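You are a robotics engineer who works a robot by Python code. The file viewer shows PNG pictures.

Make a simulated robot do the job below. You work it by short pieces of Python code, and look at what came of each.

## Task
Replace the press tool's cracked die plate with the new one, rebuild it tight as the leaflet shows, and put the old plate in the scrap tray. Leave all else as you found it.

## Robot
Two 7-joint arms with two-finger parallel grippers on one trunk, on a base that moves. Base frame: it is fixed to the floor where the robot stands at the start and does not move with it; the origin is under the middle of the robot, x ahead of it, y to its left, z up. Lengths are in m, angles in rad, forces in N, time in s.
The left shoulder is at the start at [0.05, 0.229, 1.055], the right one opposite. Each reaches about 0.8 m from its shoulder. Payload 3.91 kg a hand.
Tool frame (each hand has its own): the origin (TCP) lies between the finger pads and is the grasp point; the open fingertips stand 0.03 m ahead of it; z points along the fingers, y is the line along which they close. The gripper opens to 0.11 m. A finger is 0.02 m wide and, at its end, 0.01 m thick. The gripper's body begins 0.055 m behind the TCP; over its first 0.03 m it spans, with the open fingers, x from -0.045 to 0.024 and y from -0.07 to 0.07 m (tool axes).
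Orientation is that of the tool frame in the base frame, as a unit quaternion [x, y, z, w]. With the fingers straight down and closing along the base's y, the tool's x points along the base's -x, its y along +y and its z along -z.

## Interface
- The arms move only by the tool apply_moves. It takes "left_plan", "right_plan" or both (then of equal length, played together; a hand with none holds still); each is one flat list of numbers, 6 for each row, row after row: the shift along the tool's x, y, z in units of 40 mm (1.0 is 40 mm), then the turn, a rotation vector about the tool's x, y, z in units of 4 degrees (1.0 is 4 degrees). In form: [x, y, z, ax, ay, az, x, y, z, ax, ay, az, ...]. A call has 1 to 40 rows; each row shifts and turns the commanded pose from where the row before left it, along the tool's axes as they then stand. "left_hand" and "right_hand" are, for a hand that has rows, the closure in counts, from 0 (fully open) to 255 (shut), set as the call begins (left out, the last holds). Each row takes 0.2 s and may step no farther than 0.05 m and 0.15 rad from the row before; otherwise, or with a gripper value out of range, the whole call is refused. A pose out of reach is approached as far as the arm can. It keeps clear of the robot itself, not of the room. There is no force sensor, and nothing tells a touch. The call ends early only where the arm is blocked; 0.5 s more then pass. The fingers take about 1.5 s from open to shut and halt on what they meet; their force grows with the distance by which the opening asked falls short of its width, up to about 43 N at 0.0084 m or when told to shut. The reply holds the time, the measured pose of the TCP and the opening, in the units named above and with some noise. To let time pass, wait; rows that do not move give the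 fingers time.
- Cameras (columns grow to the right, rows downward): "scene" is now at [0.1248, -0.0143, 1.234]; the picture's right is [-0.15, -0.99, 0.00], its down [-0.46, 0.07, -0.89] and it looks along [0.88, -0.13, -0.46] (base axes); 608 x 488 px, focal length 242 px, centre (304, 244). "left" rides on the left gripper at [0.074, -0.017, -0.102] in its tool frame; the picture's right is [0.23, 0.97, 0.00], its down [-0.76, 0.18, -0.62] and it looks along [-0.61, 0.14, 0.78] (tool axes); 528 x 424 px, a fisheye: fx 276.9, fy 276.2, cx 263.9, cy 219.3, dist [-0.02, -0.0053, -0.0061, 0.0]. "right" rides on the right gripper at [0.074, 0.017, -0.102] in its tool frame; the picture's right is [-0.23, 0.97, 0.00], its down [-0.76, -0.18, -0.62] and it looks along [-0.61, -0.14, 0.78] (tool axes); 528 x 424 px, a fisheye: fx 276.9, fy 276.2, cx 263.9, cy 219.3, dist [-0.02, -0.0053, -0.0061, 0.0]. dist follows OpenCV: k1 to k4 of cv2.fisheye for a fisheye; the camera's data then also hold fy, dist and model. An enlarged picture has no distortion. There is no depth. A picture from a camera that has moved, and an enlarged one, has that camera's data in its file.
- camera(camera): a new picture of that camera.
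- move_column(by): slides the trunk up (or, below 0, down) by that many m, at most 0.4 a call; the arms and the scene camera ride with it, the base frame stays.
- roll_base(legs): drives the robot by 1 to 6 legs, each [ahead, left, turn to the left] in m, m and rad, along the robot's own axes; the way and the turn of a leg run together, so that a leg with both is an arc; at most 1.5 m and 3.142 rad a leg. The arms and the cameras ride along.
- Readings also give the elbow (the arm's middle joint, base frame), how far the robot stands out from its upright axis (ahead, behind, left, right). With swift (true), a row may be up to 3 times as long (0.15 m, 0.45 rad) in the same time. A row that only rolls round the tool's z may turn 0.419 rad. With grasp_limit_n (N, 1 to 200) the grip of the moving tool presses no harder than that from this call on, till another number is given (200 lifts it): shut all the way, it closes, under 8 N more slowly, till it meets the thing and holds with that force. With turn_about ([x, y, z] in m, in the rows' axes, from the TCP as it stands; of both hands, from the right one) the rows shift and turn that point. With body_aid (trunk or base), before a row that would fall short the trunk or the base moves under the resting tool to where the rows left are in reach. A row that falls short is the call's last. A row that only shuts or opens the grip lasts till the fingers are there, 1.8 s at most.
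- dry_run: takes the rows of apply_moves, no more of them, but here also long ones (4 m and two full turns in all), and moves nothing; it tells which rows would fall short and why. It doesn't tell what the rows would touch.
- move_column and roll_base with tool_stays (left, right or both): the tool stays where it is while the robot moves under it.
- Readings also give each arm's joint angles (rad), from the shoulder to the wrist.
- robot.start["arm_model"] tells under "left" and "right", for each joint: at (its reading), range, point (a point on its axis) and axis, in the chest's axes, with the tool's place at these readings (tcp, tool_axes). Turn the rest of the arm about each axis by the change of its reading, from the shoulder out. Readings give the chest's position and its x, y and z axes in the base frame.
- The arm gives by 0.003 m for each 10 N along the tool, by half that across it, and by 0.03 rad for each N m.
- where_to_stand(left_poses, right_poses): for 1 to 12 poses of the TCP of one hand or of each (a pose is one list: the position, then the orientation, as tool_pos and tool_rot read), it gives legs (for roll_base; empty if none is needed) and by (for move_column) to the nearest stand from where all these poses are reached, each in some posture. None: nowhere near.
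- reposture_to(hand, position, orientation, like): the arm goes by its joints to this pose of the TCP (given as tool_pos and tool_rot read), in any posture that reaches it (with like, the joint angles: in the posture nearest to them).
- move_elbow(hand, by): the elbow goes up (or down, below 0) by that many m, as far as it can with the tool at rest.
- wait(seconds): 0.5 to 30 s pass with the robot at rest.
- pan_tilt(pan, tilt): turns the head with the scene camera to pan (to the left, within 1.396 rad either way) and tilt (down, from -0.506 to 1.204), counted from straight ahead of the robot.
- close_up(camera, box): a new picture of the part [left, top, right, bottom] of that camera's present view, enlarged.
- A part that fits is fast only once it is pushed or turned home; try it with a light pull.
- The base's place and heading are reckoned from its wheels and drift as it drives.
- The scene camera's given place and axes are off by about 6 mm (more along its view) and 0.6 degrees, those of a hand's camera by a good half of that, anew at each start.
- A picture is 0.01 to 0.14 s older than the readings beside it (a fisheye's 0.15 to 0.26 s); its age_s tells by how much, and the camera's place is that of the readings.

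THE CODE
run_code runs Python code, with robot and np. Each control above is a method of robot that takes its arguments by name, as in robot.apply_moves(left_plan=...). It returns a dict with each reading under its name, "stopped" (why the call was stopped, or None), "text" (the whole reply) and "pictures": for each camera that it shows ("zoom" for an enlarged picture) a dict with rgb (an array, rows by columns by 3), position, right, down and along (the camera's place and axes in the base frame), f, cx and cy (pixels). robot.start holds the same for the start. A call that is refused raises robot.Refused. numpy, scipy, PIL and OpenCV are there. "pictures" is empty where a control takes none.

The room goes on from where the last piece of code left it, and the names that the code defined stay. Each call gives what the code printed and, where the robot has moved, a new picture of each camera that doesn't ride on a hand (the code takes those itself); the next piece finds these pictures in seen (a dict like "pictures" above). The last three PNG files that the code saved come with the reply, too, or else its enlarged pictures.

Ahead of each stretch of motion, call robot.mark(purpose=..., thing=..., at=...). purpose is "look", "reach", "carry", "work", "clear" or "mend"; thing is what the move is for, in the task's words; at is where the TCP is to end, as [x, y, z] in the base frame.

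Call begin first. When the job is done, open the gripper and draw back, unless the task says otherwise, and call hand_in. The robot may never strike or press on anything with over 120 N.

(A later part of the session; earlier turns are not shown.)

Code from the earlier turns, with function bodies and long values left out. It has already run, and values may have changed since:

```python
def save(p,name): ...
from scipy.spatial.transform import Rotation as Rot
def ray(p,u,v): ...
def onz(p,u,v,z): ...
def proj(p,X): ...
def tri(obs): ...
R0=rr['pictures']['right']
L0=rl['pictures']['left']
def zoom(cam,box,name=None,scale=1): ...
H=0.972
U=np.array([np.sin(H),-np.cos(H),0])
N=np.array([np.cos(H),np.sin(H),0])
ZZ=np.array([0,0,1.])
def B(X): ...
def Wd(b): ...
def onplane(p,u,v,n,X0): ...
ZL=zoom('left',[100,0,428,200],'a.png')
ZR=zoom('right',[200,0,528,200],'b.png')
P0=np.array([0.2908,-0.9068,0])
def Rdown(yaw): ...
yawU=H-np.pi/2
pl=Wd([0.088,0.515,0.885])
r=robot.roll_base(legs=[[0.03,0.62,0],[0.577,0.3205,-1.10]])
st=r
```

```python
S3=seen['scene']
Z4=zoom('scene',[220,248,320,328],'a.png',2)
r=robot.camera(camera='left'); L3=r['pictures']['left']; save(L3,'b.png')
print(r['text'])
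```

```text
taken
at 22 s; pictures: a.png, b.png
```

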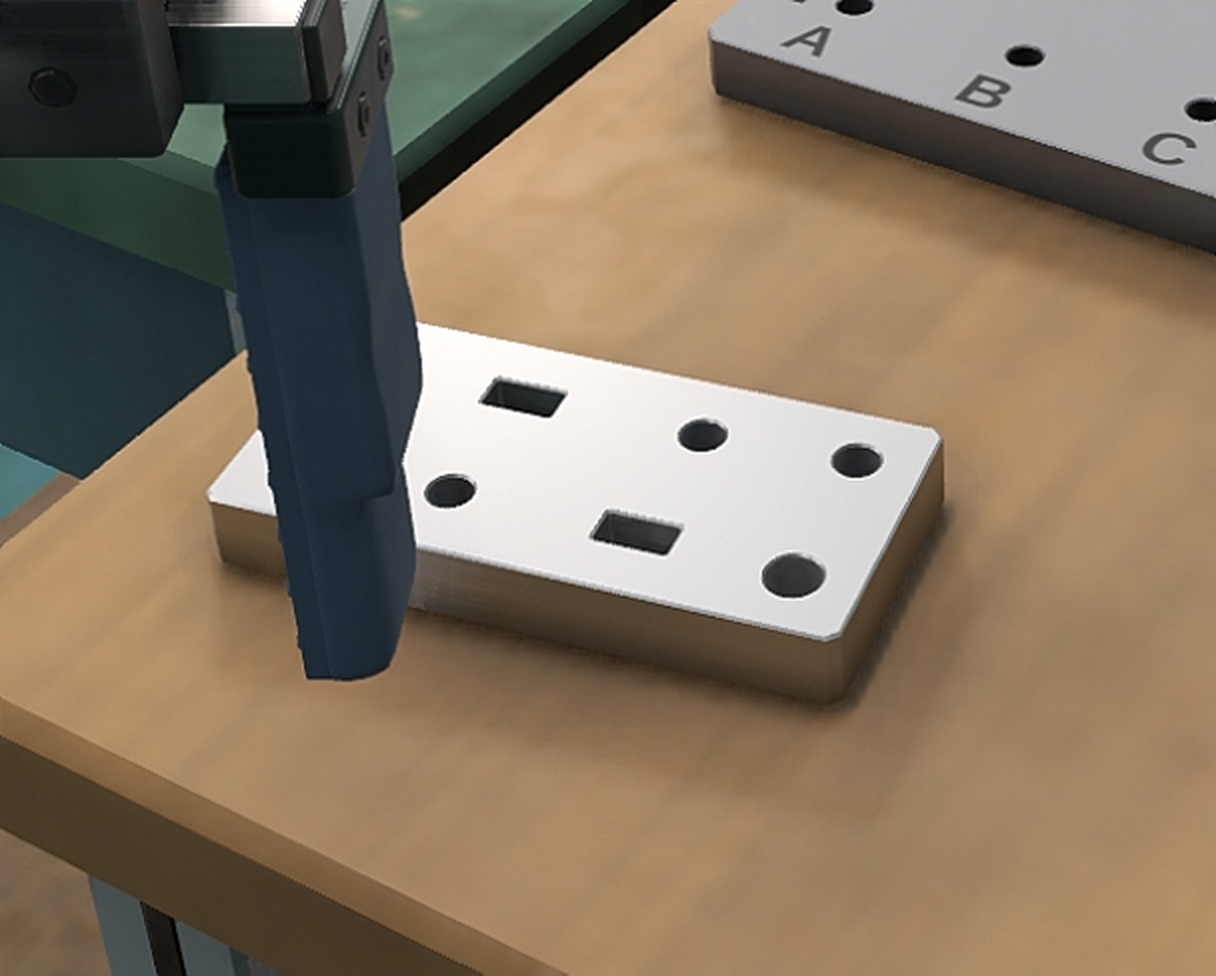

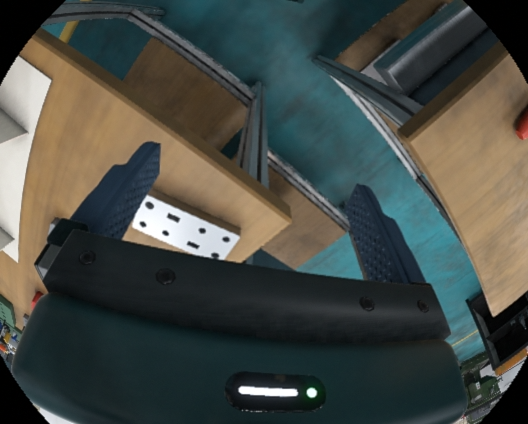

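```python
Z5=zoom('left',[120,170,260,282],'a.png',2)
print({k:v for k,v in Z5.items() if k!='rgb'})
print({k:v for k,v in Z4.items() if k!='rgb'})
```

```text
{'position': array([0.4935, 0.0375, 1.1047]), 'right': array([-0.1111,  0.9938,  0.    ]), 'down': array([0.7772, 0.0869, 0.6233]), 'along': array([ 0.6194,  0.0692, -0.782 ]), 'f': 918.6, 'cx': 540.6, 'cy': 237.6, 'age_s': 0.186}
{'position': array([ 0.2863, -0.0629,  1.2277]), 'right': array([-0.1186, -0.9929, -0.0002]), 'down': array([-0.5173,  0.062 , -0.8535]), 'along': array([ 0.8475, -0.1011, -0.521 ]), 'f': 1469.4, 'cx': 510.7, 'cy': -23.5, 'age_s': 0.091}
at 22 s; pictures: a.png
```

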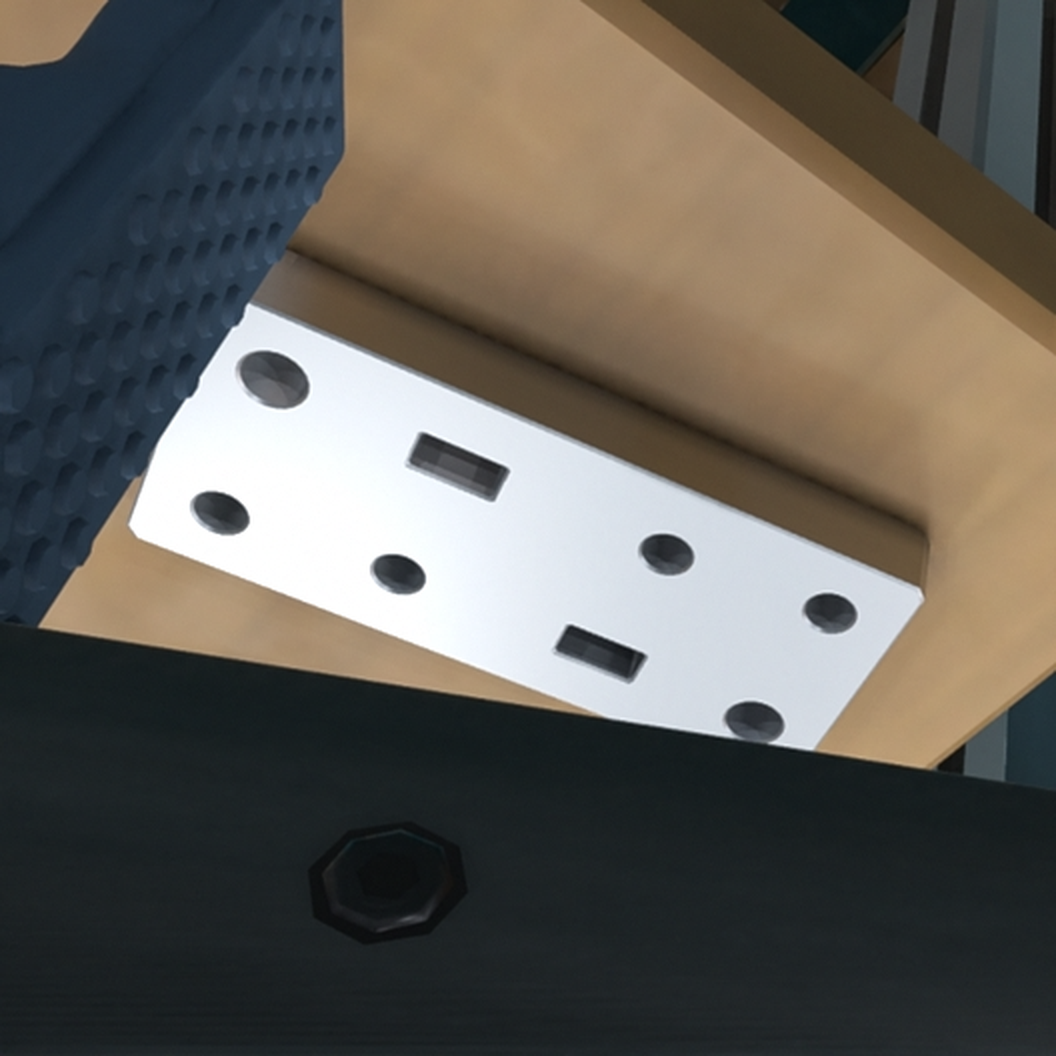

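```python
pts={'dowFR':((793.5,575),(273,379.5)),'scrBR':((857,460.5),(220,513)),'rndBR':((702.5,435.5),(398.5,574)),'recFR':((637,533),(458,467)),'recBL':((523.5,397.5),(601,653.5)),'rndFL':((450,491),(667,554.5)),'cFL':((210,498),(921,594)),'cBR':((940,433),(132,531))}
Xs={}
for k,(a,b) in pts.items():
    X,e=tri([(Z4,a[0]/2,a[1]/2),(Z5,b[0]/2,b[1]/2)]);Xs[k]=X;print(k,X,e)
for z in (0.865,0.87,0.88):
    q={k:onz(Z5,u/2,v/2,z) for k,(u,v) in dict(dowFR=(273,379.5),dowBL=(754.5,721.5),scrBR=(220,513),scrFL=(830.5,613),cFL=(921,594),cBR=(132,531)).items()}
    c=(q['dowFR']+q['dowBL']+q['scrBR']+q['scrFL'])/4
    ax=(q['dowFR']+q['scrBR']-q['dowBL']-q['scrFL']);ax/=np.linalg.norm(ax);ay=np.cross(ZZ,ax)
    print(z,c,np.degrees(np.arctan2(ay[1],ay[0])),{k:np.round([(v-c)@ax*1000,(v-c)@ay*1000],1) for k,v in q.items()})
print(tri([(S3,210.5,302.5),(L3,291,209)]))
```

```text
dowFR [ 0.6742 -0.0696  0.8666] [array([ 2.5, -6.8]), array([ 4.3, -6.8])]
scrBR [ 0.7026 -0.0827  0.8671] [array([ 1.8, -6.9]), array([ 3.8, -7. ])]
rndBR [ 0.713  -0.0546  0.8672] [array([ 2., -7.]), array([ 3.7, -7. ])]
recFR [ 0.6892 -0.0424  0.8659] [array([ 2.7, -7.1]), array([ 4.4, -7. ])]
recBL [ 0.7287 -0.0211  0.8667] [array([ 2.2, -7. ]), array([ 3.5, -6.9])]
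rndFL [ 0.7044 -0.0087  0.8661] [array([ 3. , -7.2]), array([ 4.3, -7. ])]
cFL [0.7118 0.0352 0.8626] [array([ 4.2, -7.4]), array([ 5. , -6.9])]
cBR [ 0.7089 -0.0985  0.8665] [array([ 1.5, -6.5]), array([ 3.5, -6.6])]
0.865 [ 0.7135 -0.0338  0.865 ] -24.46006276016134 {'dowFR': array([ 49.5, -16.2]), 'dowBL': array([-49.5,  16.1]), 'scrBR': array([49.5, 16.2]), 'scrFL': array([-49.5, -16.1]), 'cFL': array([-61.2, -28.3]), 'cBR': array([61.4, 27.9])}
0.87 [ 0.7089 -0.0323  0.87  ] -24.460062760161335 {'dowFR': array([ 48.5, -15.9]), 'dowBL': array([-48.4,  15.7]), 'scrBR': array([48.5, 15.9]), 'scrFL': array([-48.5, -15.7]), 'cFL': array([-59.9, -27.7]), 'cBR': array([60.1, 27.4])}
0.88 [ 0.6997 -0.0293  0.88  ] -24.460062760161367 {'dowFR': array([ 46.4, -15.2]), 'dowBL': array([-46.4,  15.1]), 'scrBR': array([46.4, 15.2]), 'scrFL': array([-46.4, -15.1]), 'cFL': array([-57.4, -26.6]), 'cBR': array([57.5, 26.2])}
(array([0.6627, 0.0842, 0.8705]), [array([-0.5,  0.3]), array([-0.9,  0.5])])
at 22 s; pictures: none, as the robot has not moved
```

```python
from scipy.spatial.transform import Slerp
LOG=[]
class Pose:
    def __init__(s,p,R): s.p=np.array(p,float); s.R=R
    def __repr__(s): return f"Pose({s.p},{s.R.as_quat()})"
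    def up(s,dz): return Pose(s.p+[0,0,dz],s.R)
    def sh(s,d): return Pose(s.p+np.array(d),s.R)
    def T(s):
        M=np.eye(4);M[:3,:3]=s.R.as_matrix();M[:3,3]=s.p;return M
def meas(h,r=None):
    r=r or st
    return Pose(r[h+'_tool_pos'],Rot.from_quat(r[h+'_tool_rot']))
CMD={h:meas(h) for h in ('left','right')}
def cnt(w): return int(round(np.clip(255*(1-w/0.11),0,255)))
def path(start,wps,v=0.04,w=0.12,blend=0.03,ease=True,n=None):
    """poses, one a row, along the waypoints; corners rounded, ends eased"""
    P=[start]+list(wps)
    cost=[max(np.linalg.norm(b.p-a.p)/v,(a.R.inv()*b.R).magnitude()/w,1e-6) for a,b in zip(P,P[1:])]
    s=np.r_[0,np.cumsum(cost)]; pos=np.array([q.p for q in P]); sl=Slerp(s,Rot.concatenate([q.R for q in P]))
    def at(t):
        t=float(np.clip(t,0,s[-1])); p=np.array([np.interp(t,s,pos[:,k]) for k in range(3)])
        for i in range(1,len(P)-1):
            va=(pos[i]-pos[i-1])/cost[i-1]; vb=(pos[i+1]-pos[i])/cost[i]
            b=min(blend/max(np.linalg.norm(va),np.linalg.norm(vb),1e-9),cost[i-1]/2,cost[i]/2)
            if b>0 and abs(t-s[i])<b:
                x=t-s[i]; p=pos[i]+va*x+(vb-va)*(x+b)**2/(4*b)
        return Pose(p,sl(t))
    tot=s[-1]; e=2 if (ease and tot>1.5) else 0
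    n=n or max(1,int(np.ceil(tot+(1.4 if e else 0))))
    wts=np.ones(n)
    if e and n>=3:
        wts[0]=0.55; wts[-1]=0.35; wts[-2]=0.75
    ts=np.cumsum(wts)/wts.sum()*tot
    return [at(t) for t in ts]
def rows(start,poses):
    out=[];c=start
    for q in poses:
        out+=list(c.R.inv().apply(q.p-c.p)/0.04)+list((c.R.inv()*q.R).as_rotvec()/np.radians(4)); c=q
    return [float(x) for x in out]
def report(h):
    m=meas(h); c=CMD[h]
    print(h,'at',B(m.p),'err mm',np.round((B(m.p)-B(c.p))*1000,1),'rot err deg',np.round(np.degrees((c.R.inv()*m.R).as_rotvec()),2),'open',st[h+'_opening'],'q',st[h+'_joint angles'],'t',st['time'])
def play(left=None,right=None,lg=None,rg=None,quiet=False,**kw):
    """left/right: lists of poses"""
    global st
    seq={h:list(p) for h,p in (('left',left),('right',right)) if p}
    n=max(len(p) for p in seq.values())
    for h in seq: seq[h]+= [seq[h][-1]]*(n-len(seq[h]))
    for i in range(0,n,40):
        a=dict(kw)
        for h in seq: a[h+'_plan']=rows(CMD[h],seq[h][i:i+40])
        if i==0:
            if lg is not None: a['left_hand']=lg
            if rg is not None: a['right_hand']=rg
        r=robot.apply_moves(**a); st=r
        for h in seq: CMD[h]=seq[h][i:i+40][-1]
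        LOG.append(({h:CMD[h] for h in seq},{k:v for k,v in r.items() if k not in('pictures','text')}))
        extra=[l for l in r['text'].split('\n') if not l.startswith(('time','left_','right_','trunk travel','robot x','stands out','chest','head pan','at '))]
        if extra or r['stopped']: print('NOTE',extra,r['stopped'])
        if r['stopped']: break
    if not quiet:
        for h in seq: report(h)
    return r
def go(h,wps,g=None,v=0.04,w=0.12,blend=0.03,ease=True,n=None,**kw):
    ps=path(CMD[h],wps,v,w,blend,ease,n)
    return play(**{h:ps,h[0]+'g':g},**kw)
def dry(h,wps,start=None):
    return robot.dry_run(**{h+'_plan':rows(CMD[h],wps)})['text']
def Rtool(yaw,tilt=0):
    # -x of the tool points to yaw; tilt>0 leans the hand away from its camera's side
    return Rdown(yaw)*Rot.from_euler('y',tilt)
Rn=Rtool(np.radians(65.5),np.radians(10))
print(Rn.as_matrix())
cn=np.array([0.7115,-0.033,0.0])
pre=Pose(cn+[0,0,0.97],Rn)
print(dry('left',[pre,pre.up(-0.085)]))
```

```text
[[-0.4084 -0.91   -0.072 ]
 [-0.8961  0.4147 -0.158 ]
 [ 0.1736 -0.     -0.9848]]
every row is in reach
at 22 s; pictures: scene
```

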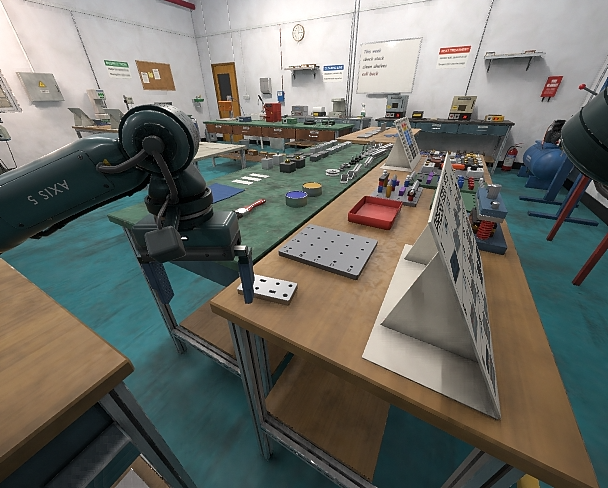

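```python
def atG(G,R,dz=0.02): return Pose(np.array(G)-R.apply([0,0,dz]),R)
pre=atG(cn+[0,0,0.93],Rn)
robot.mark(purpose='reach',thing='new die plate',at=list(atG(cn+[0,0,0.865],Rn).p))
go('left',[pre.up(0.035),pre],g=cnt(0.085))
ZL1=zoom('left',[150,60,390,300],'a.png',2)
ZS=zoom('scene',[190,150,370,310],'b.png',2)
```

```text
NOTE ["left joints allow a turn about the tool's z of: [1.92, -4.363]"] None
left at [0.1177 0.5077 0.9479] err mm [ 1.   2.9 -1.8] rot err deg [-0.19 -0.16 -0.01] open 0.085 q [1.724, 0.374, -1.552, 1.21, -1.312, 1.604, -1.023] t 25.0
at 25 s; pictures: scene, a.png, b.png
```

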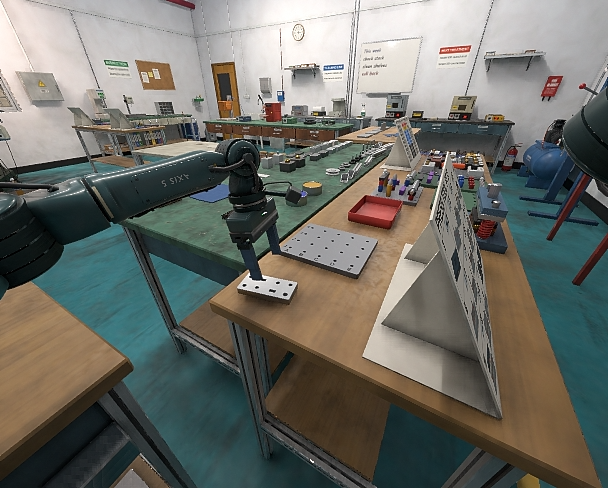

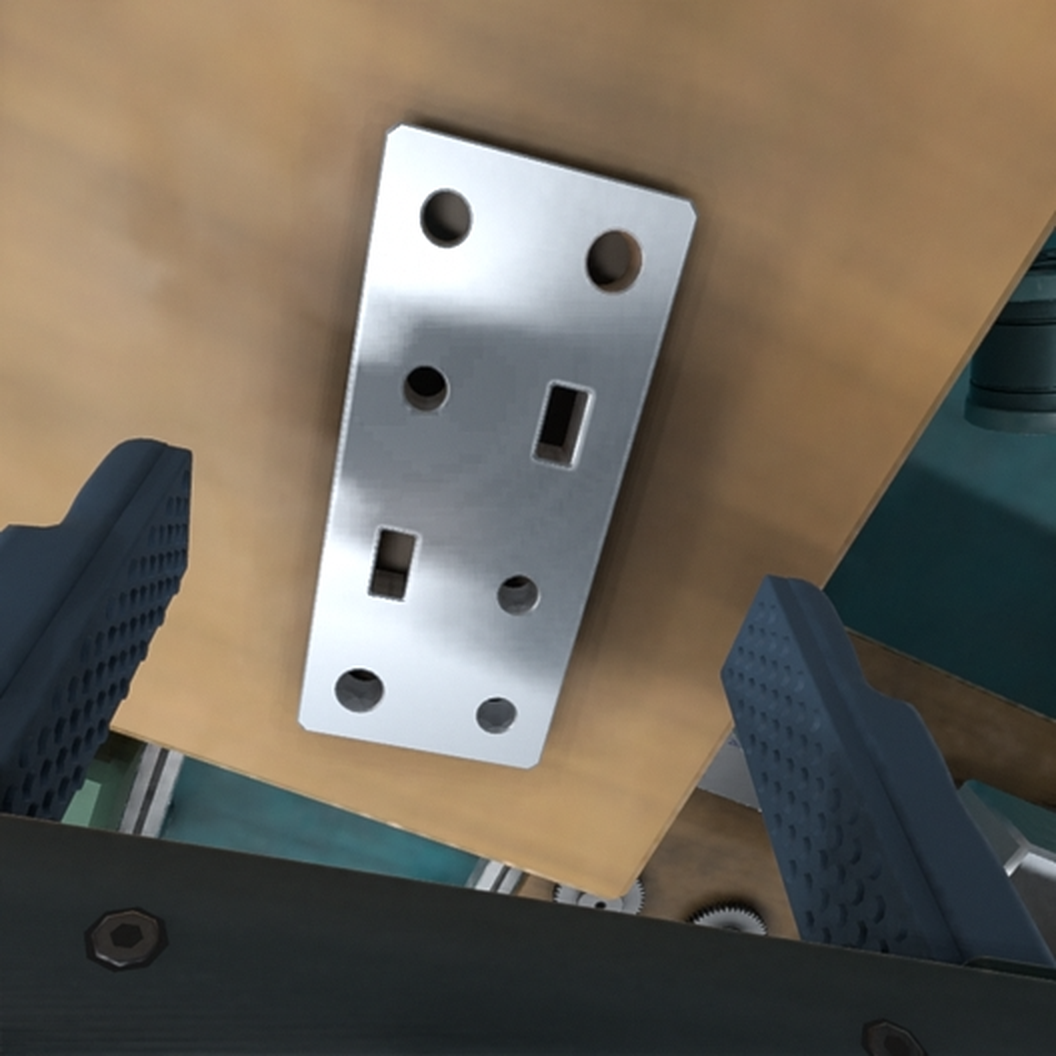

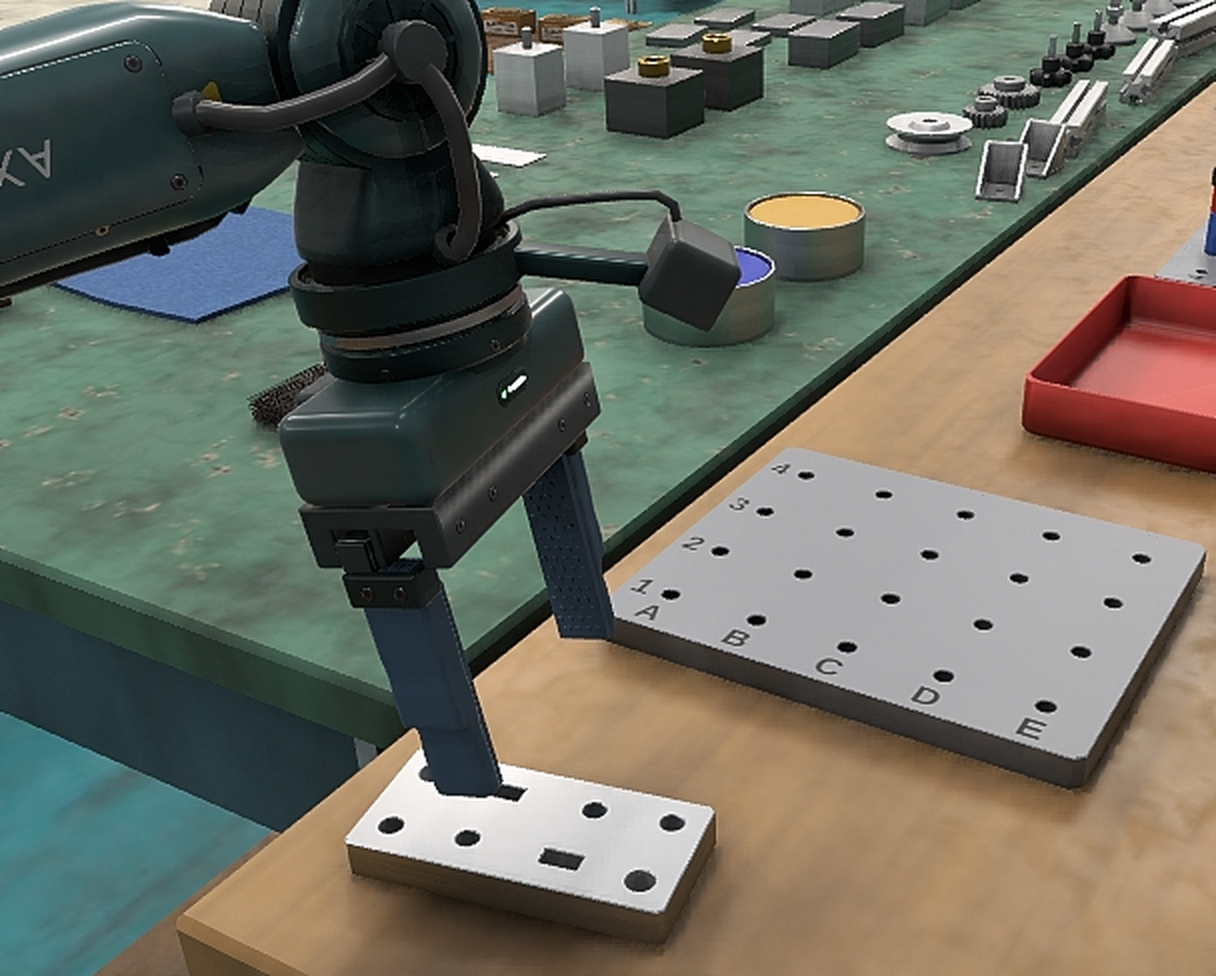

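```python
print(st['text'])
from scipy.optimize import least_squares
from scipy.ndimage import map_coordinates, gaussian_filter
CAM0={}
def camtool(p,h,r):
    m=meas(h,r); Rc=np.c_[p['right'],p['down'],p['along']]
    return m.R.inv().apply(np.array(p['position'])-m.p), m.R.inv().as_matrix()@Rc
r=robot.camera(camera='left'); print(r.keys())
print(camtool(ZL1,'left',st))
print(camtool(L0,'left',robot.start)); print(camtool(R0,'right',robot.start))
hz5=dict(dowFR=(273,379.5),dowBL=(754.5,721.5),scrBR=(220,513),scrFL=(830.5,613),rndBR=(398.5,574),rndFL=(667,554.5),recFR=(458,467),recBL=(601,653.5))
hl1=dict(dowFR=(614,261.5),dowBL=(359,690),scrBR=(446,217.5),scrFL=(496.5,715),rndBR=(426.5,388),rndFL=(518,594.5),recFR=(562,424),recBL=(393,564))
for k in hz5:
    X,e=tri([(Z5,hz5[k][0]/2,hz5[k][1]/2),(ZL1,hl1[k][0]/2,hl1[k][1]/2)]);print(k,X,e)
m=meas('left')
for nm,X in dict(a=(0.01,0.0425,0.03),b=(-0.01,0.0425,0.03),c=(0.01,-0.0425,0.03),d=(-0.01,-0.0425,0.03)).items():
    print(nm,2*proj(ZL1,m.p+m.R.apply(X)),2*proj(ZS,m.p+m.R.apply(X)))
```

```text
time: 25.0
left_tool_pos: [0.7154, -0.028, 0.9479]
left_tool_rot: [-0.539, 0.838, -0.045, -0.073]
left_opening: 0.085
left_joint angles: [1.724, 0.374, -1.552, 1.21, -1.312, 1.604, -1.023]
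left_elbow: [0.5387, 0.2308, 1.0979]
right_tool_pos: [0.4876, -0.6361, 1.0383]
right_tool_rot: [0.059, 0.998, 0.001, 0.0]
right_opening: 0.11
right_joint angles: [2.121, 0.019, 1.66, 1.375, 1.014, 1.587, 1.766]
right_elbow: [0.4476, -0.3366, 1.2117]
left joints allow a turn about the tool's z of: [1.92, -4.363]
trunk travel left (down, up): [-0.275, 0.228]
robot x, y, heading: [0.1647, -0.0484, -0.119]
stands out: [0.611, 0.295, 0.386, 0.616]
chest position: [0.1647, -0.0466, 1.0517]
chest axes: [[0.993, -0.1179, 0.0], [0.1179, 0.993, 0.0], [0.0, 0.0, 1.0]]
head pan, tilt: [0.0, 0.548]
dict_keys(['stopped', 'text', 'taken', 'pictures'])
(array([ 0.076 , -0.0182, -0.1023]), array([[ 0.2297, -0.7624, -0.605 ],
       [ 0.9733,  0.1795,  0.1432],
       [-0.0006, -0.6217,  0.7832]]))
(array([ 0.074 , -0.0163, -0.1016]), array([[ 0.2304, -0.7607, -0.6068],
       [ 0.9731,  0.1814,  0.1421],
       [ 0.002 , -0.6233,  0.782 ]]))
(array([ 0.0744,  0.0182, -0.1035]), array([[-0.2265, -0.7596, -0.6096],
       [ 0.9741, -0.1762, -0.1423],
       [ 0.0007, -0.626 ,  0.7799]]))
dowFR [ 0.6803 -0.071   0.8637] [array([5.9, 3.1]), array([ 2.2, -5.7])]
dowBL [0.7497 0.005  0.8646] [array([1.1, 1.3]), array([ 0.5, -1.4])]
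scrBR [ 0.7091 -0.0841  0.8647] [array([5.3, 2.7]), array([ 1.7, -5.6])]
scrFL [0.7209 0.0183 0.864 ] [array([1.2, 1.3]), array([ 0.5, -1.3])]
rndBR [ 0.7194 -0.056   0.865 ] [array([3.5, 2.3]), array([ 1.2, -3.7])]
rndFL [ 0.7104 -0.0099  0.8641] [array([2.1, 2. ]), array([ 0.8, -2.2])]
recFR [ 0.6949 -0.0437  0.864 ] [array([3.6, 2.5]), array([ 1.3, -3.5])]
recBL [ 0.7348 -0.0224  0.8649] [array([1.7, 1.6]), array([ 0.7, -1.9])]
a [778.1126 587.0229] [496.7379 770.1938]
b [729.9461 687.8378] [443.526 766.797]
c [224.1061 468.585 ] [598.5951 632.688 ]
d [216.1326 586.8819] [550.7482 631.4167]
at 25 s; pictures: none, as the robot has not moved
```

```python
for i in range(4):
    p=robot.camera(camera='left')['pictures']['left']; print(p['position'],p['right'],p['along'],p['age_s'])
print(ZL1['position'],ZL1['right'],ZL1['along'])
st=robot.wait(seconds=0.5); report('left'); print(st['left_tool_pos'],st['chest position'],st['right_tool_pos'])
p=robot.camera(camera='left')['pictures']['left']; print(p['position'],p['right'],p['along'],p['age_s']); print(camtool(p,'left',st))
p=robot.camera(camera='right')['pictures']['right'];print(camtool(p,'right',st))
import os; print(os.listdir('.'))
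```

```text
[ 0.7085 -0.088   1.0616] [-0.9793  0.198   0.043 ] [ 0.0589  0.4812 -0.8746] 0.198
[ 0.7085 -0.088   1.0616] [-0.9793  0.198   0.043 ] [ 0.0589  0.4812 -0.8746] 0.198
[ 0.7085 -0.088   1.0616] [-0.9793  0.198   0.043 ] [ 0.0589  0.4812 -0.8746] 0.198
[ 0.7085 -0.088   1.0616] [-0.9793  0.198   0.043 ] [ 0.0589  0.4812 -0.8746] 0.198
[ 0.7085 -0.088   1.0616] [-0.9793  0.198   0.043 ] [ 0.0589  0.4812 -0.8746]
left at [0.1176 0.5077 0.948 ] err mm [ 0.9  2.9 -1.7] rot err deg [-0.1  -0.1   0.09] open 0.085 q [1.724, 0.374, -1.552, 1.21, -1.312, 1.604, -1.025] t 25.5
[0.7153, -0.0279, 0.948] [0.1647, -0.0466, 1.0517] [0.4875, -0.636, 1.0382]
[ 0.7084 -0.0878  1.0616] [-0.9791  0.199   0.0423] [ 0.0599  0.4808 -0.8748] 0.175
(array([ 0.076 , -0.0185, -0.1021]), array([[ 0.2304, -0.7616, -0.6057],
       [ 0.9731,  0.1795,  0.1445],
       [-0.0013, -0.6227,  0.7825]]))
(array([ 0.075 ,  0.0184, -0.1025]), array([[-0.2246, -0.7613, -0.6081],
       [ 0.9745, -0.175 , -0.1409],
       [ 0.0008, -0.6242,  0.7812]]))
['now.json', '.link', 'r.png', '.new', 'a.png', '.mark', 'c.png', '.shown', 'l.png', 'printed.txt', 'pics', 'b.png']
at 26 s; pictures: scene
```

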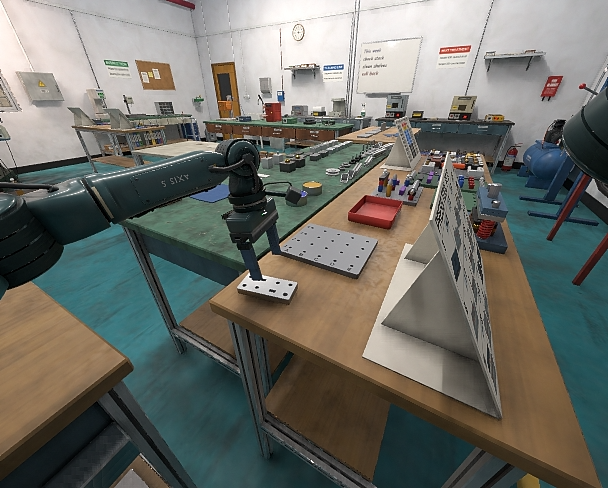

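```python
top=onz(Z5,921/2,594/2,0.8645); print('thick',top[2]-onplane(Z5,929/2,535/2,np.array([np.cos(-0.427),np.sin(-0.427),0]),top)[2])
q={k:onz(ZL1,u/2,v/2,0.8645) for k,(u,v) in hl1.items()}
c=sum(q.values())/8
ax=(q['dowFR']+q['scrBR']-q['dowBL']-q['scrFL']);ax/=np.linalg.norm(ax);ay=np.cross(ZZ,ax)
yaw=np.arctan2(ay[1],ay[0])
print(c,np.degrees(yaw),{k:np.round([(v-c)@ax*1000,(v-c)@ay*1000],1) for k,v in q.items()})
m=meas('left')
# where the camera sees the middle of the fingertips
tipm=onplane(ZL1,467/2,569/2,m.R.apply([0,0,1]),m.p+m.R.apply([0,0,0.03]))
print('tip seen',tipm,'tip by reading',m.p+m.R.apply([0,0,0.03]))
Rn=Rtool(yaw+np.pi/2,np.radians(10))
tip_goal=np.r_[c[:2],0.854]+np.r_[Rn.apply([0,0,0.005])[:2],0]
d=tip_goal-tipm; print('move',d)
```

```text
thick 0.01627429788216972
[ 0.7156 -0.0319  0.8645] -24.393015934942856 {'dowFR': array([ 48.2, -15.7]), 'dowBL': array([-48.4,  15.9]), 'scrBR': array([48.4, 15.8]), 'scrFL': array([-48.4, -15.8]), 'rndBR': array([18.8, 13.6]), 'rndFL': array([-18.8, -13.7]), 'recFR': array([ 17.9, -13.8]), 'recBL': array([-17.6,  13.7])}
tip seen [ 0.7171 -0.0367  0.9188] tip by reading [ 0.7131 -0.0326  0.9184]
move [-0.0018  0.0039 -0.0648]
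at 26 s; pictures: none, as the robot has not moved
```

```python
m0=meas('left')
gp=Pose(CMD['left'].p+d,Rn)
go('left',[Pose(gp.p+[0,0,0.03],Rn),gp],v=0.025)
ZL2=zoom('left',[130,40,410,320],'a.png',2)
print(B(meas('left').p)-B(m0.p),B(gp.p)-B(pre.p))
ZS=zoom('scene',[215,230,315,310],'b.png',2)
```

```text
NOTE ["left joints allow a turn about the tool's z of: [1.92, -4.363]"] None
left at [0.1134 0.5086 0.8833] err mm [ 0.4  1.7 -1.6] rot err deg [-0.21 -0.16  0.19] open 0.085 q [1.62, 0.408, -1.59, 1.274, -1.379, 1.494, -1.019] t 26.9
[-0.0041  0.0009 -0.0647] [-0.0037  0.0022 -0.0648]
at 27 s; pictures: scene, a.png, b.png
```

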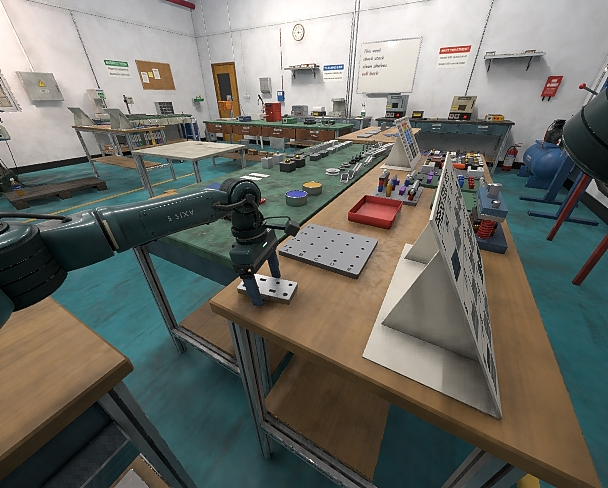

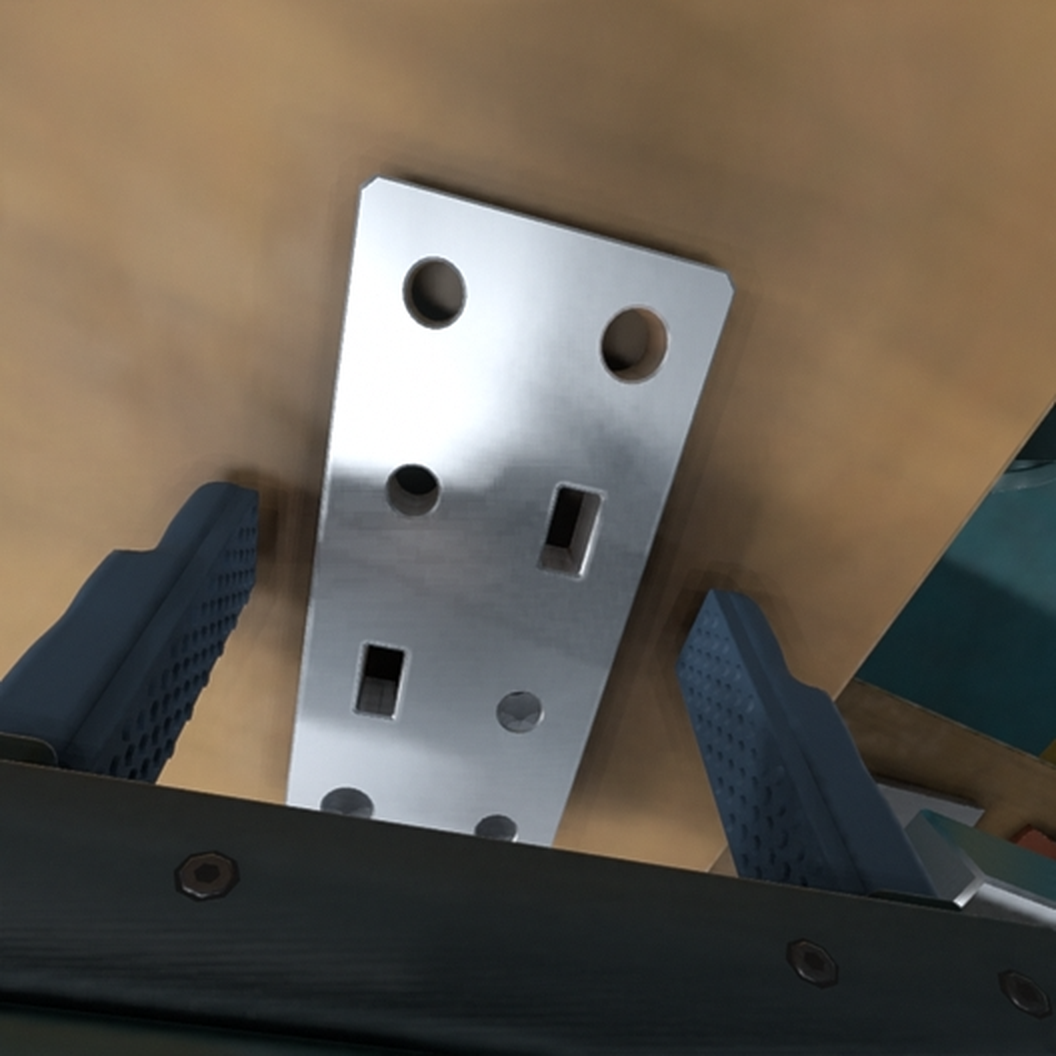

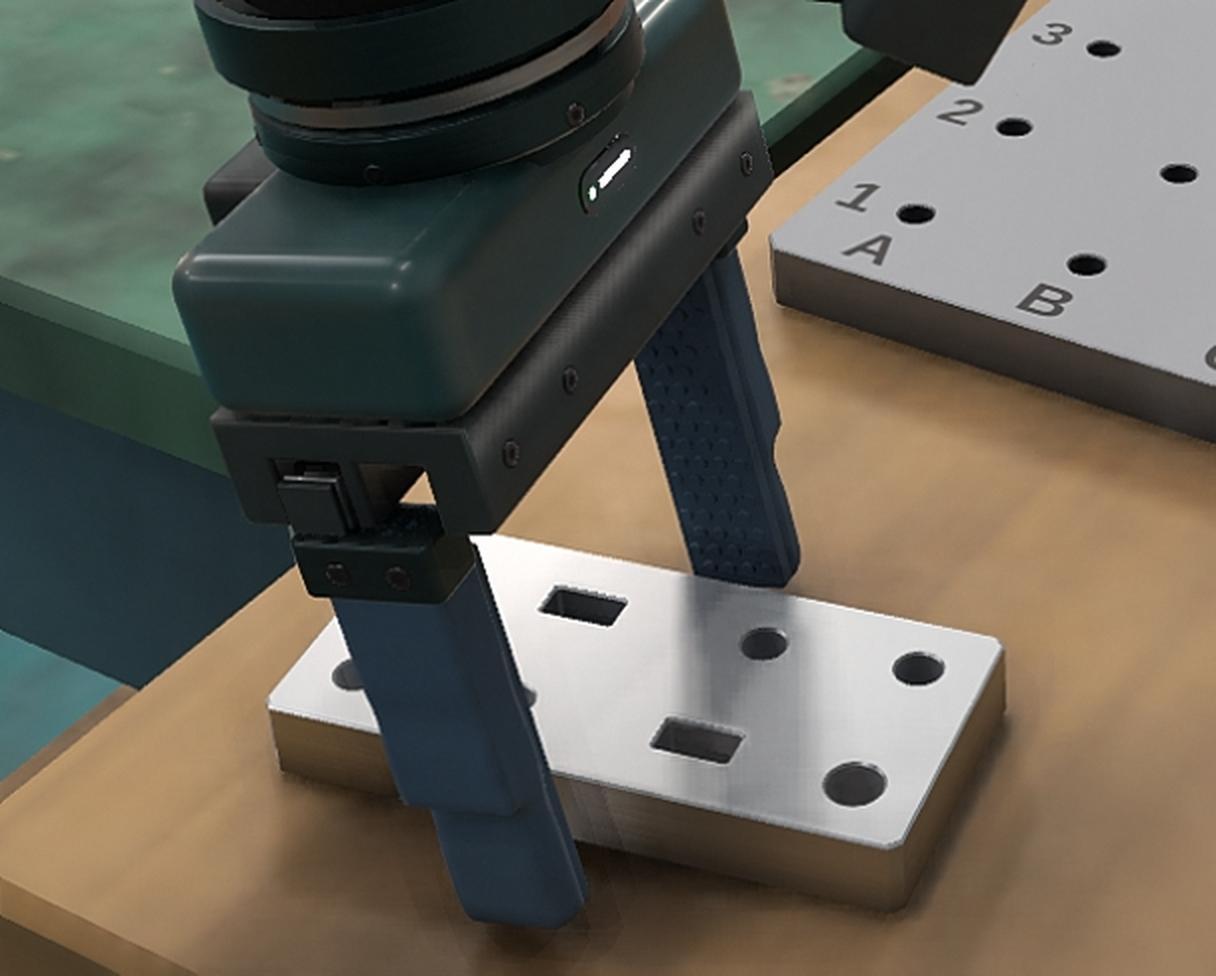

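```python
PL=dict(dowFR=(48,-16),dowBL=(-48,16),scrBR=(48,16),scrFL=(-48,-16),rndBR=(18.7,13.6),rndFL=(-18.7,-13.6),recFR=(17.7,-13.6),recBL=(-17.7,13.6))
def Kof(p): return np.array([[p['f'],0,p['cx']],[0,p['f'],p['cy']],[0,0,1.]])
def Rcam(p): return Rot.from_matrix(np.c_[p['right'],p['down'],p['along']])
def pnp(p,obj,img,init):
    # pose of object in the frame in which the picture is posed
    def f(x):
        R=Rot.from_rotvec(x[3:])*init.R
        return np.concatenate([proj(p,init.p+x[:3]+R.apply(o))-i for o,i in zip(obj,img)])
    s=least_squares(f,np.zeros(6),x_scale=[1e-3]*3+[1e-2]*3)
    return Pose(init.p+s.x[:3],Rot.from_rotvec(s.x[3:])*init.R),np.sqrt(np.mean(s.fun**2))
hl2=dict(scrBR=(434.5,292.5),dowFR=(634.5,344.5),rndBR=(413,489),recFR=(572.5,531.5),recBL=(381.5,680.5),rndFL=(520,711))
init=Pose(c,Rot.from_euler('z',yaw-np.pi/2))
for p,h in ((Z5,hz5),(ZL1,hl1),(ZL2,hl2)):
    P,e=pnp(p,[np.r_[PL[k],0]/1000 for k in h],[np.array(h[k])/2 for k in h],init); print(P.p,np.degrees(P.R.as_euler('zyx')),e)
m=meas('left')
for u,v,s in ((258,490,-1),(255,580,-1),(715,589,1),(678,665,1)):
    pass
def fing(p,m,pix,w):
    # fit an offset so that the four inner fingertip corners fall on the pixels
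    def f(x):
        return np.concatenate([proj(p,m.p+m.R.apply(x[:3]+np.array([sx*x[3],sy*w/2,0.03])))-np.array(q)/2 for (sx,sy),q in zip(((1,-1),(-1,-1),(1,1),(-1,1)),pix)])
    s=least_squares(f,[0,0,0,0.009],x_scale=1e-3); return s.x,s.fun
x,e=fing(ZL2,m,((258,490),(255,580),(715,589),(678,665)),0.085); print(x,e)
print('tip in plate frame',P.R.inv().apply(m.p+m.R.apply(x[:3]+[0,0,0.03])-P.p), 'by reading',P.R.inv().apply(m.p+m.R.apply([0,0,0.03])-P.p))
print(camtool(ZL2,'left',st))
```

```text
[ 0.7069 -0.0316  0.8722] [-114.4576    0.4925    0.2299] 0.35590195153928433
[ 0.7156 -0.0321  0.8645] [-114.5226   -1.0177    1.0853] 0.33061328685870184
[ 0.7141 -0.0301  0.8658] [-114.5736    0.6619    1.546 ] 0.6306297630393696
[ 0.0018 -0.0015 -0.0037  0.0091] [ 0.1141  0.3079 -0.272   0.3928 -0.249  -0.4762  0.4287 -0.274 ]
tip in plate frame [ 0.0023 -0.0021 -0.0081] by reading [ 0.0013 -0.0035 -0.0121]
(array([ 0.0736, -0.0158, -0.1019]), array([[ 0.2276, -0.7611, -0.6073],
       [ 0.9737,  0.178 ,  0.1417],
       [ 0.0003, -0.6236,  0.7817]]))
at 27 s; pictures: none, as the robot has not moved
```

```python
gp=Pose(gp.p+[0,0,-0.002]+P.R.apply([-0.001,0.0015,0])*[1,1,0],Rn)
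play(left=[gp]*5,lg=255)
ZL3=zoom('left',[130,40,410,320],'a.png',2); st3=st
robot.mark(purpose='carry',thing='new die plate',at=[0.58,0.06,1.05])
go('left',[gp.up(0.06)],v=0.03)
ZL4=zoom('left',[130,40,410,320],'b.png',2); st4=st
print(camtool(ZL3,'left',st3)[0],camtool(ZL4,'left',st4)[0])
```

```text
NOTE ["left joints allow a turn about the tool's z of: [1.92, -4.363]"] None
left at [0.1147 0.5096 0.8827] err mm [ 0.4  1.4 -0.2] rot err deg [-0.11 -0.1   0.1 ] open 0.0579 q [1.616, 0.403, -1.592, 1.26, -1.381, 1.494, -1.028] t 28.0
NOTE ["left joints allow a turn about the tool's z of: [1.92, -4.363]"] None
left at [0.1144 0.5094 0.9419] err mm [ 0.1  1.2 -1. ] rot err deg [-0.21 -0.16  0.09] open 0.0579 q [1.707, 0.393, -1.545, 1.236, -1.328, 1.599, -1.018] t 29.7
[ 0.0734 -0.0181 -0.1008] [ 0.0739 -0.0177 -0.1014]
at 30 s; pictures: scene, a.png, b.png
```

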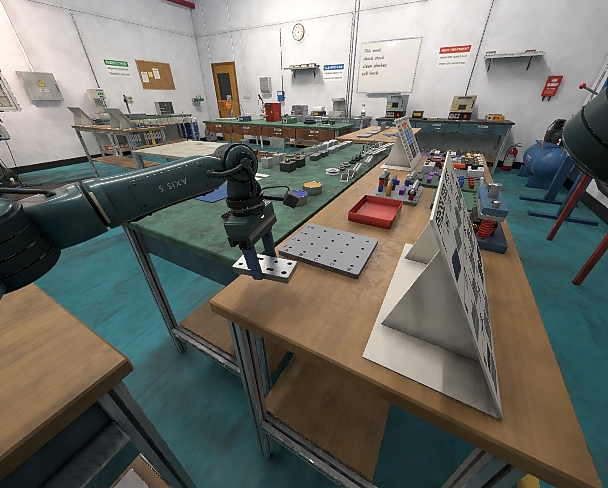

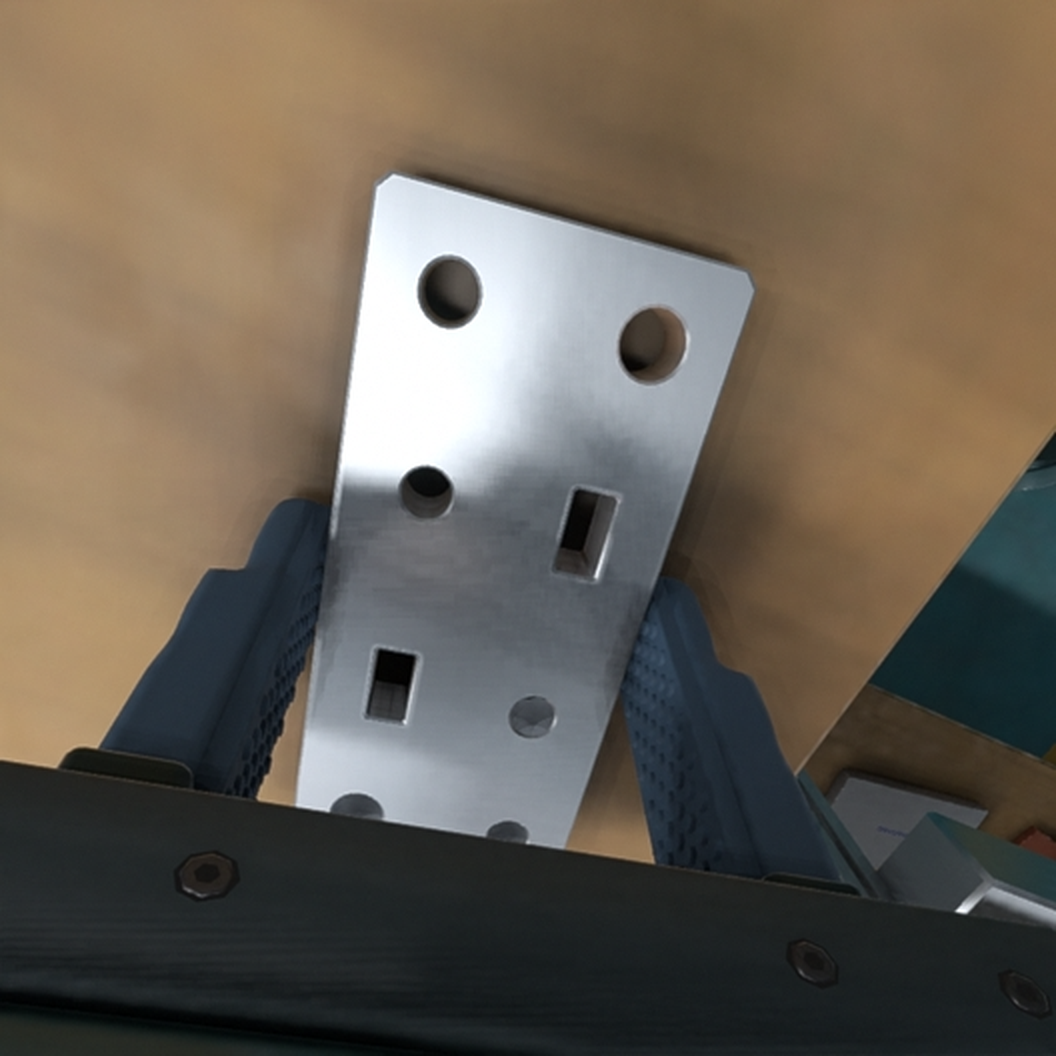

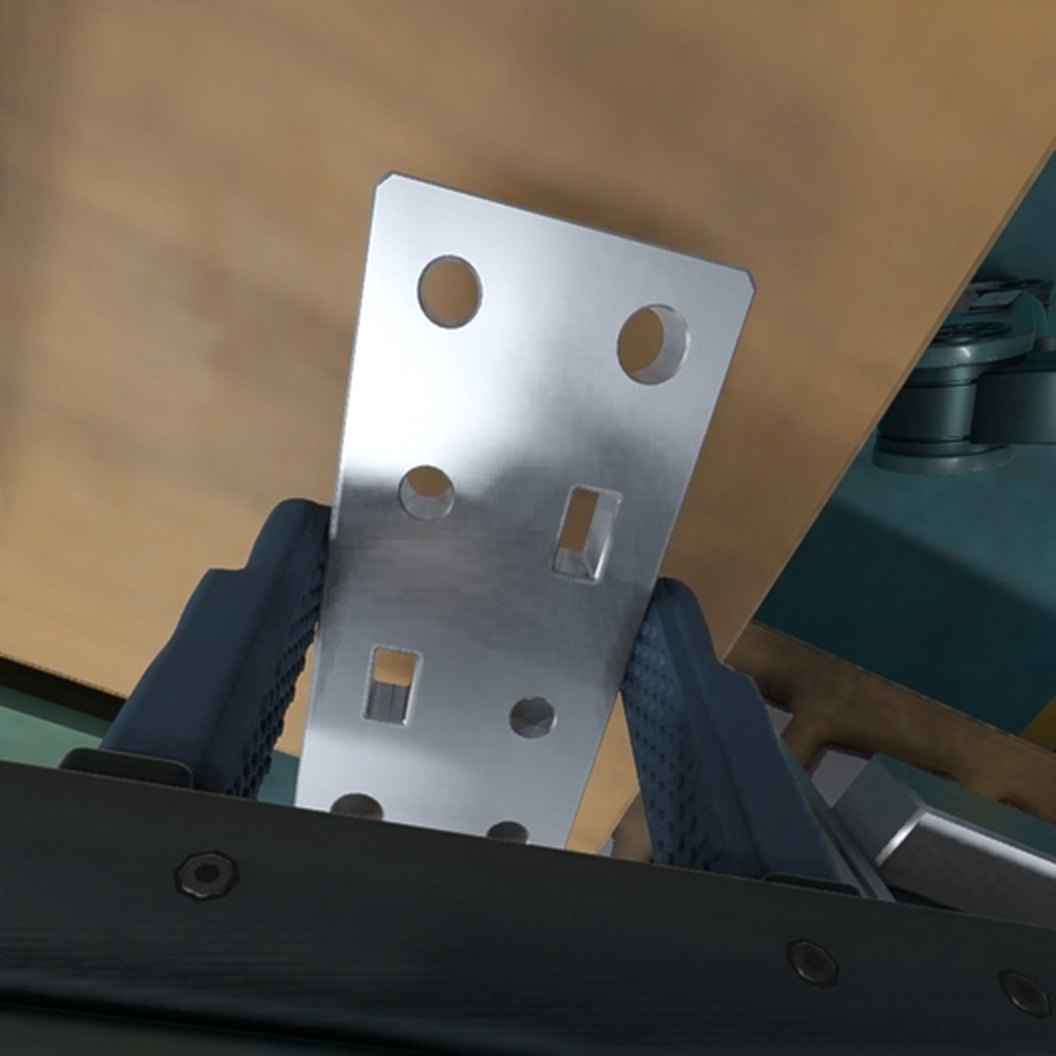

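```python
def RB(): 
    x,y,h=st['robot x, y, heading']; return Pose([x,y,0],Rot.from_euler('z',h))
rb=RB()
park=Pose(rb.p+rb.R.apply([0.32,0.27,1.06]),rb.R*Rtool(np.pi/2,np.radians(10)))
print(dry('left',[park]))
robot.mark(purpose='carry',thing='new die plate',at=list(Wd([0.31,0.05,1.06])))
go('left',[CMD['left'].up(0.04),park])
st=robot.roll_base(legs=[[-0.5417,-0.323,1.091],[0,-0.90,0]])
print(st['text'])
```

```text
every row is in reach
NOTE ["left joints allow a turn about the tool's z of: [2.443, -3.665]"] None
left at [-0.1658  0.5696  1.0604] err mm [0.6 2.  0.4] rot err deg [-0.16 -0.15  0.17] open 0.0579 q [2.002, 1.229, -1.354, 2.086, -0.998, 1.876, -0.555] t 32.3
time: 43.5
left_tool_pos: [0.4998, -0.6409, 1.06]
left_tool_rot: [0.948, -0.307, 0.082, 0.027]
left_opening: 0.0579
left_joint angles: [2.002, 1.229, -1.356, 2.086, -1.0, 1.876, -0.555]
left_elbow: [0.2034, -0.6322, 1.106]
right_tool_pos: [1.2017, -1.0593, 1.0385]
right_tool_rot: [-0.458, 0.889, 0.001, 0.0]
right_opening: 0.11
right_joint angles: [2.119, 0.019, 1.662, 1.379, 1.014, 1.585, 1.765]
right_elbow: [0.9225, -0.9508, 1.2138]
trunk travel left (down, up): [-0.273, 0.23]
robot x, y, heading: [0.5333, -1.0563, 0.948]
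stands out: [0.436, 0.295, 0.58, 0.616]
chest position: [0.5323, -1.0601, 1.0538]
chest axes: [[0.5822, 0.8131, -0.0004], [-0.8131, 0.5822, 0.0001], [0.0003, 0.0003, 1.0]]
head pan, tilt: [-0.002, 0.548]
cut short: leg 1
at 44 s; pictures: scene
```

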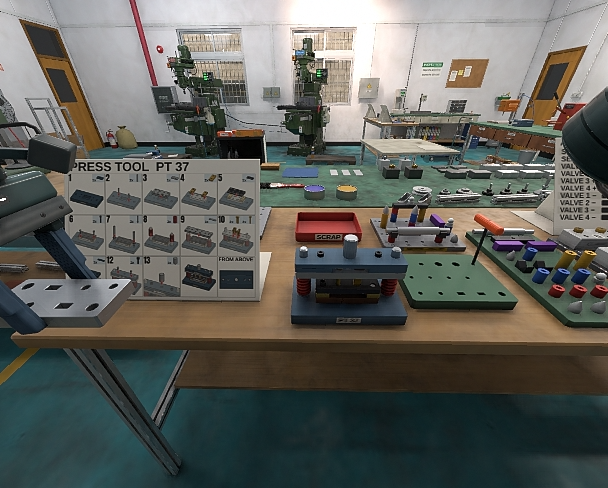

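```python
S5=seen['scene']
zoom('scene',[60,205,140,269],'a.png',1.5)
Z6=zoom('scene',[280,222,420,334],'b.png',2)
Z7=zoom('scene',[390,200,530,312],'c.png',2)
```

```text
at 44 s; pictures: a.png, b.png, c.png
```

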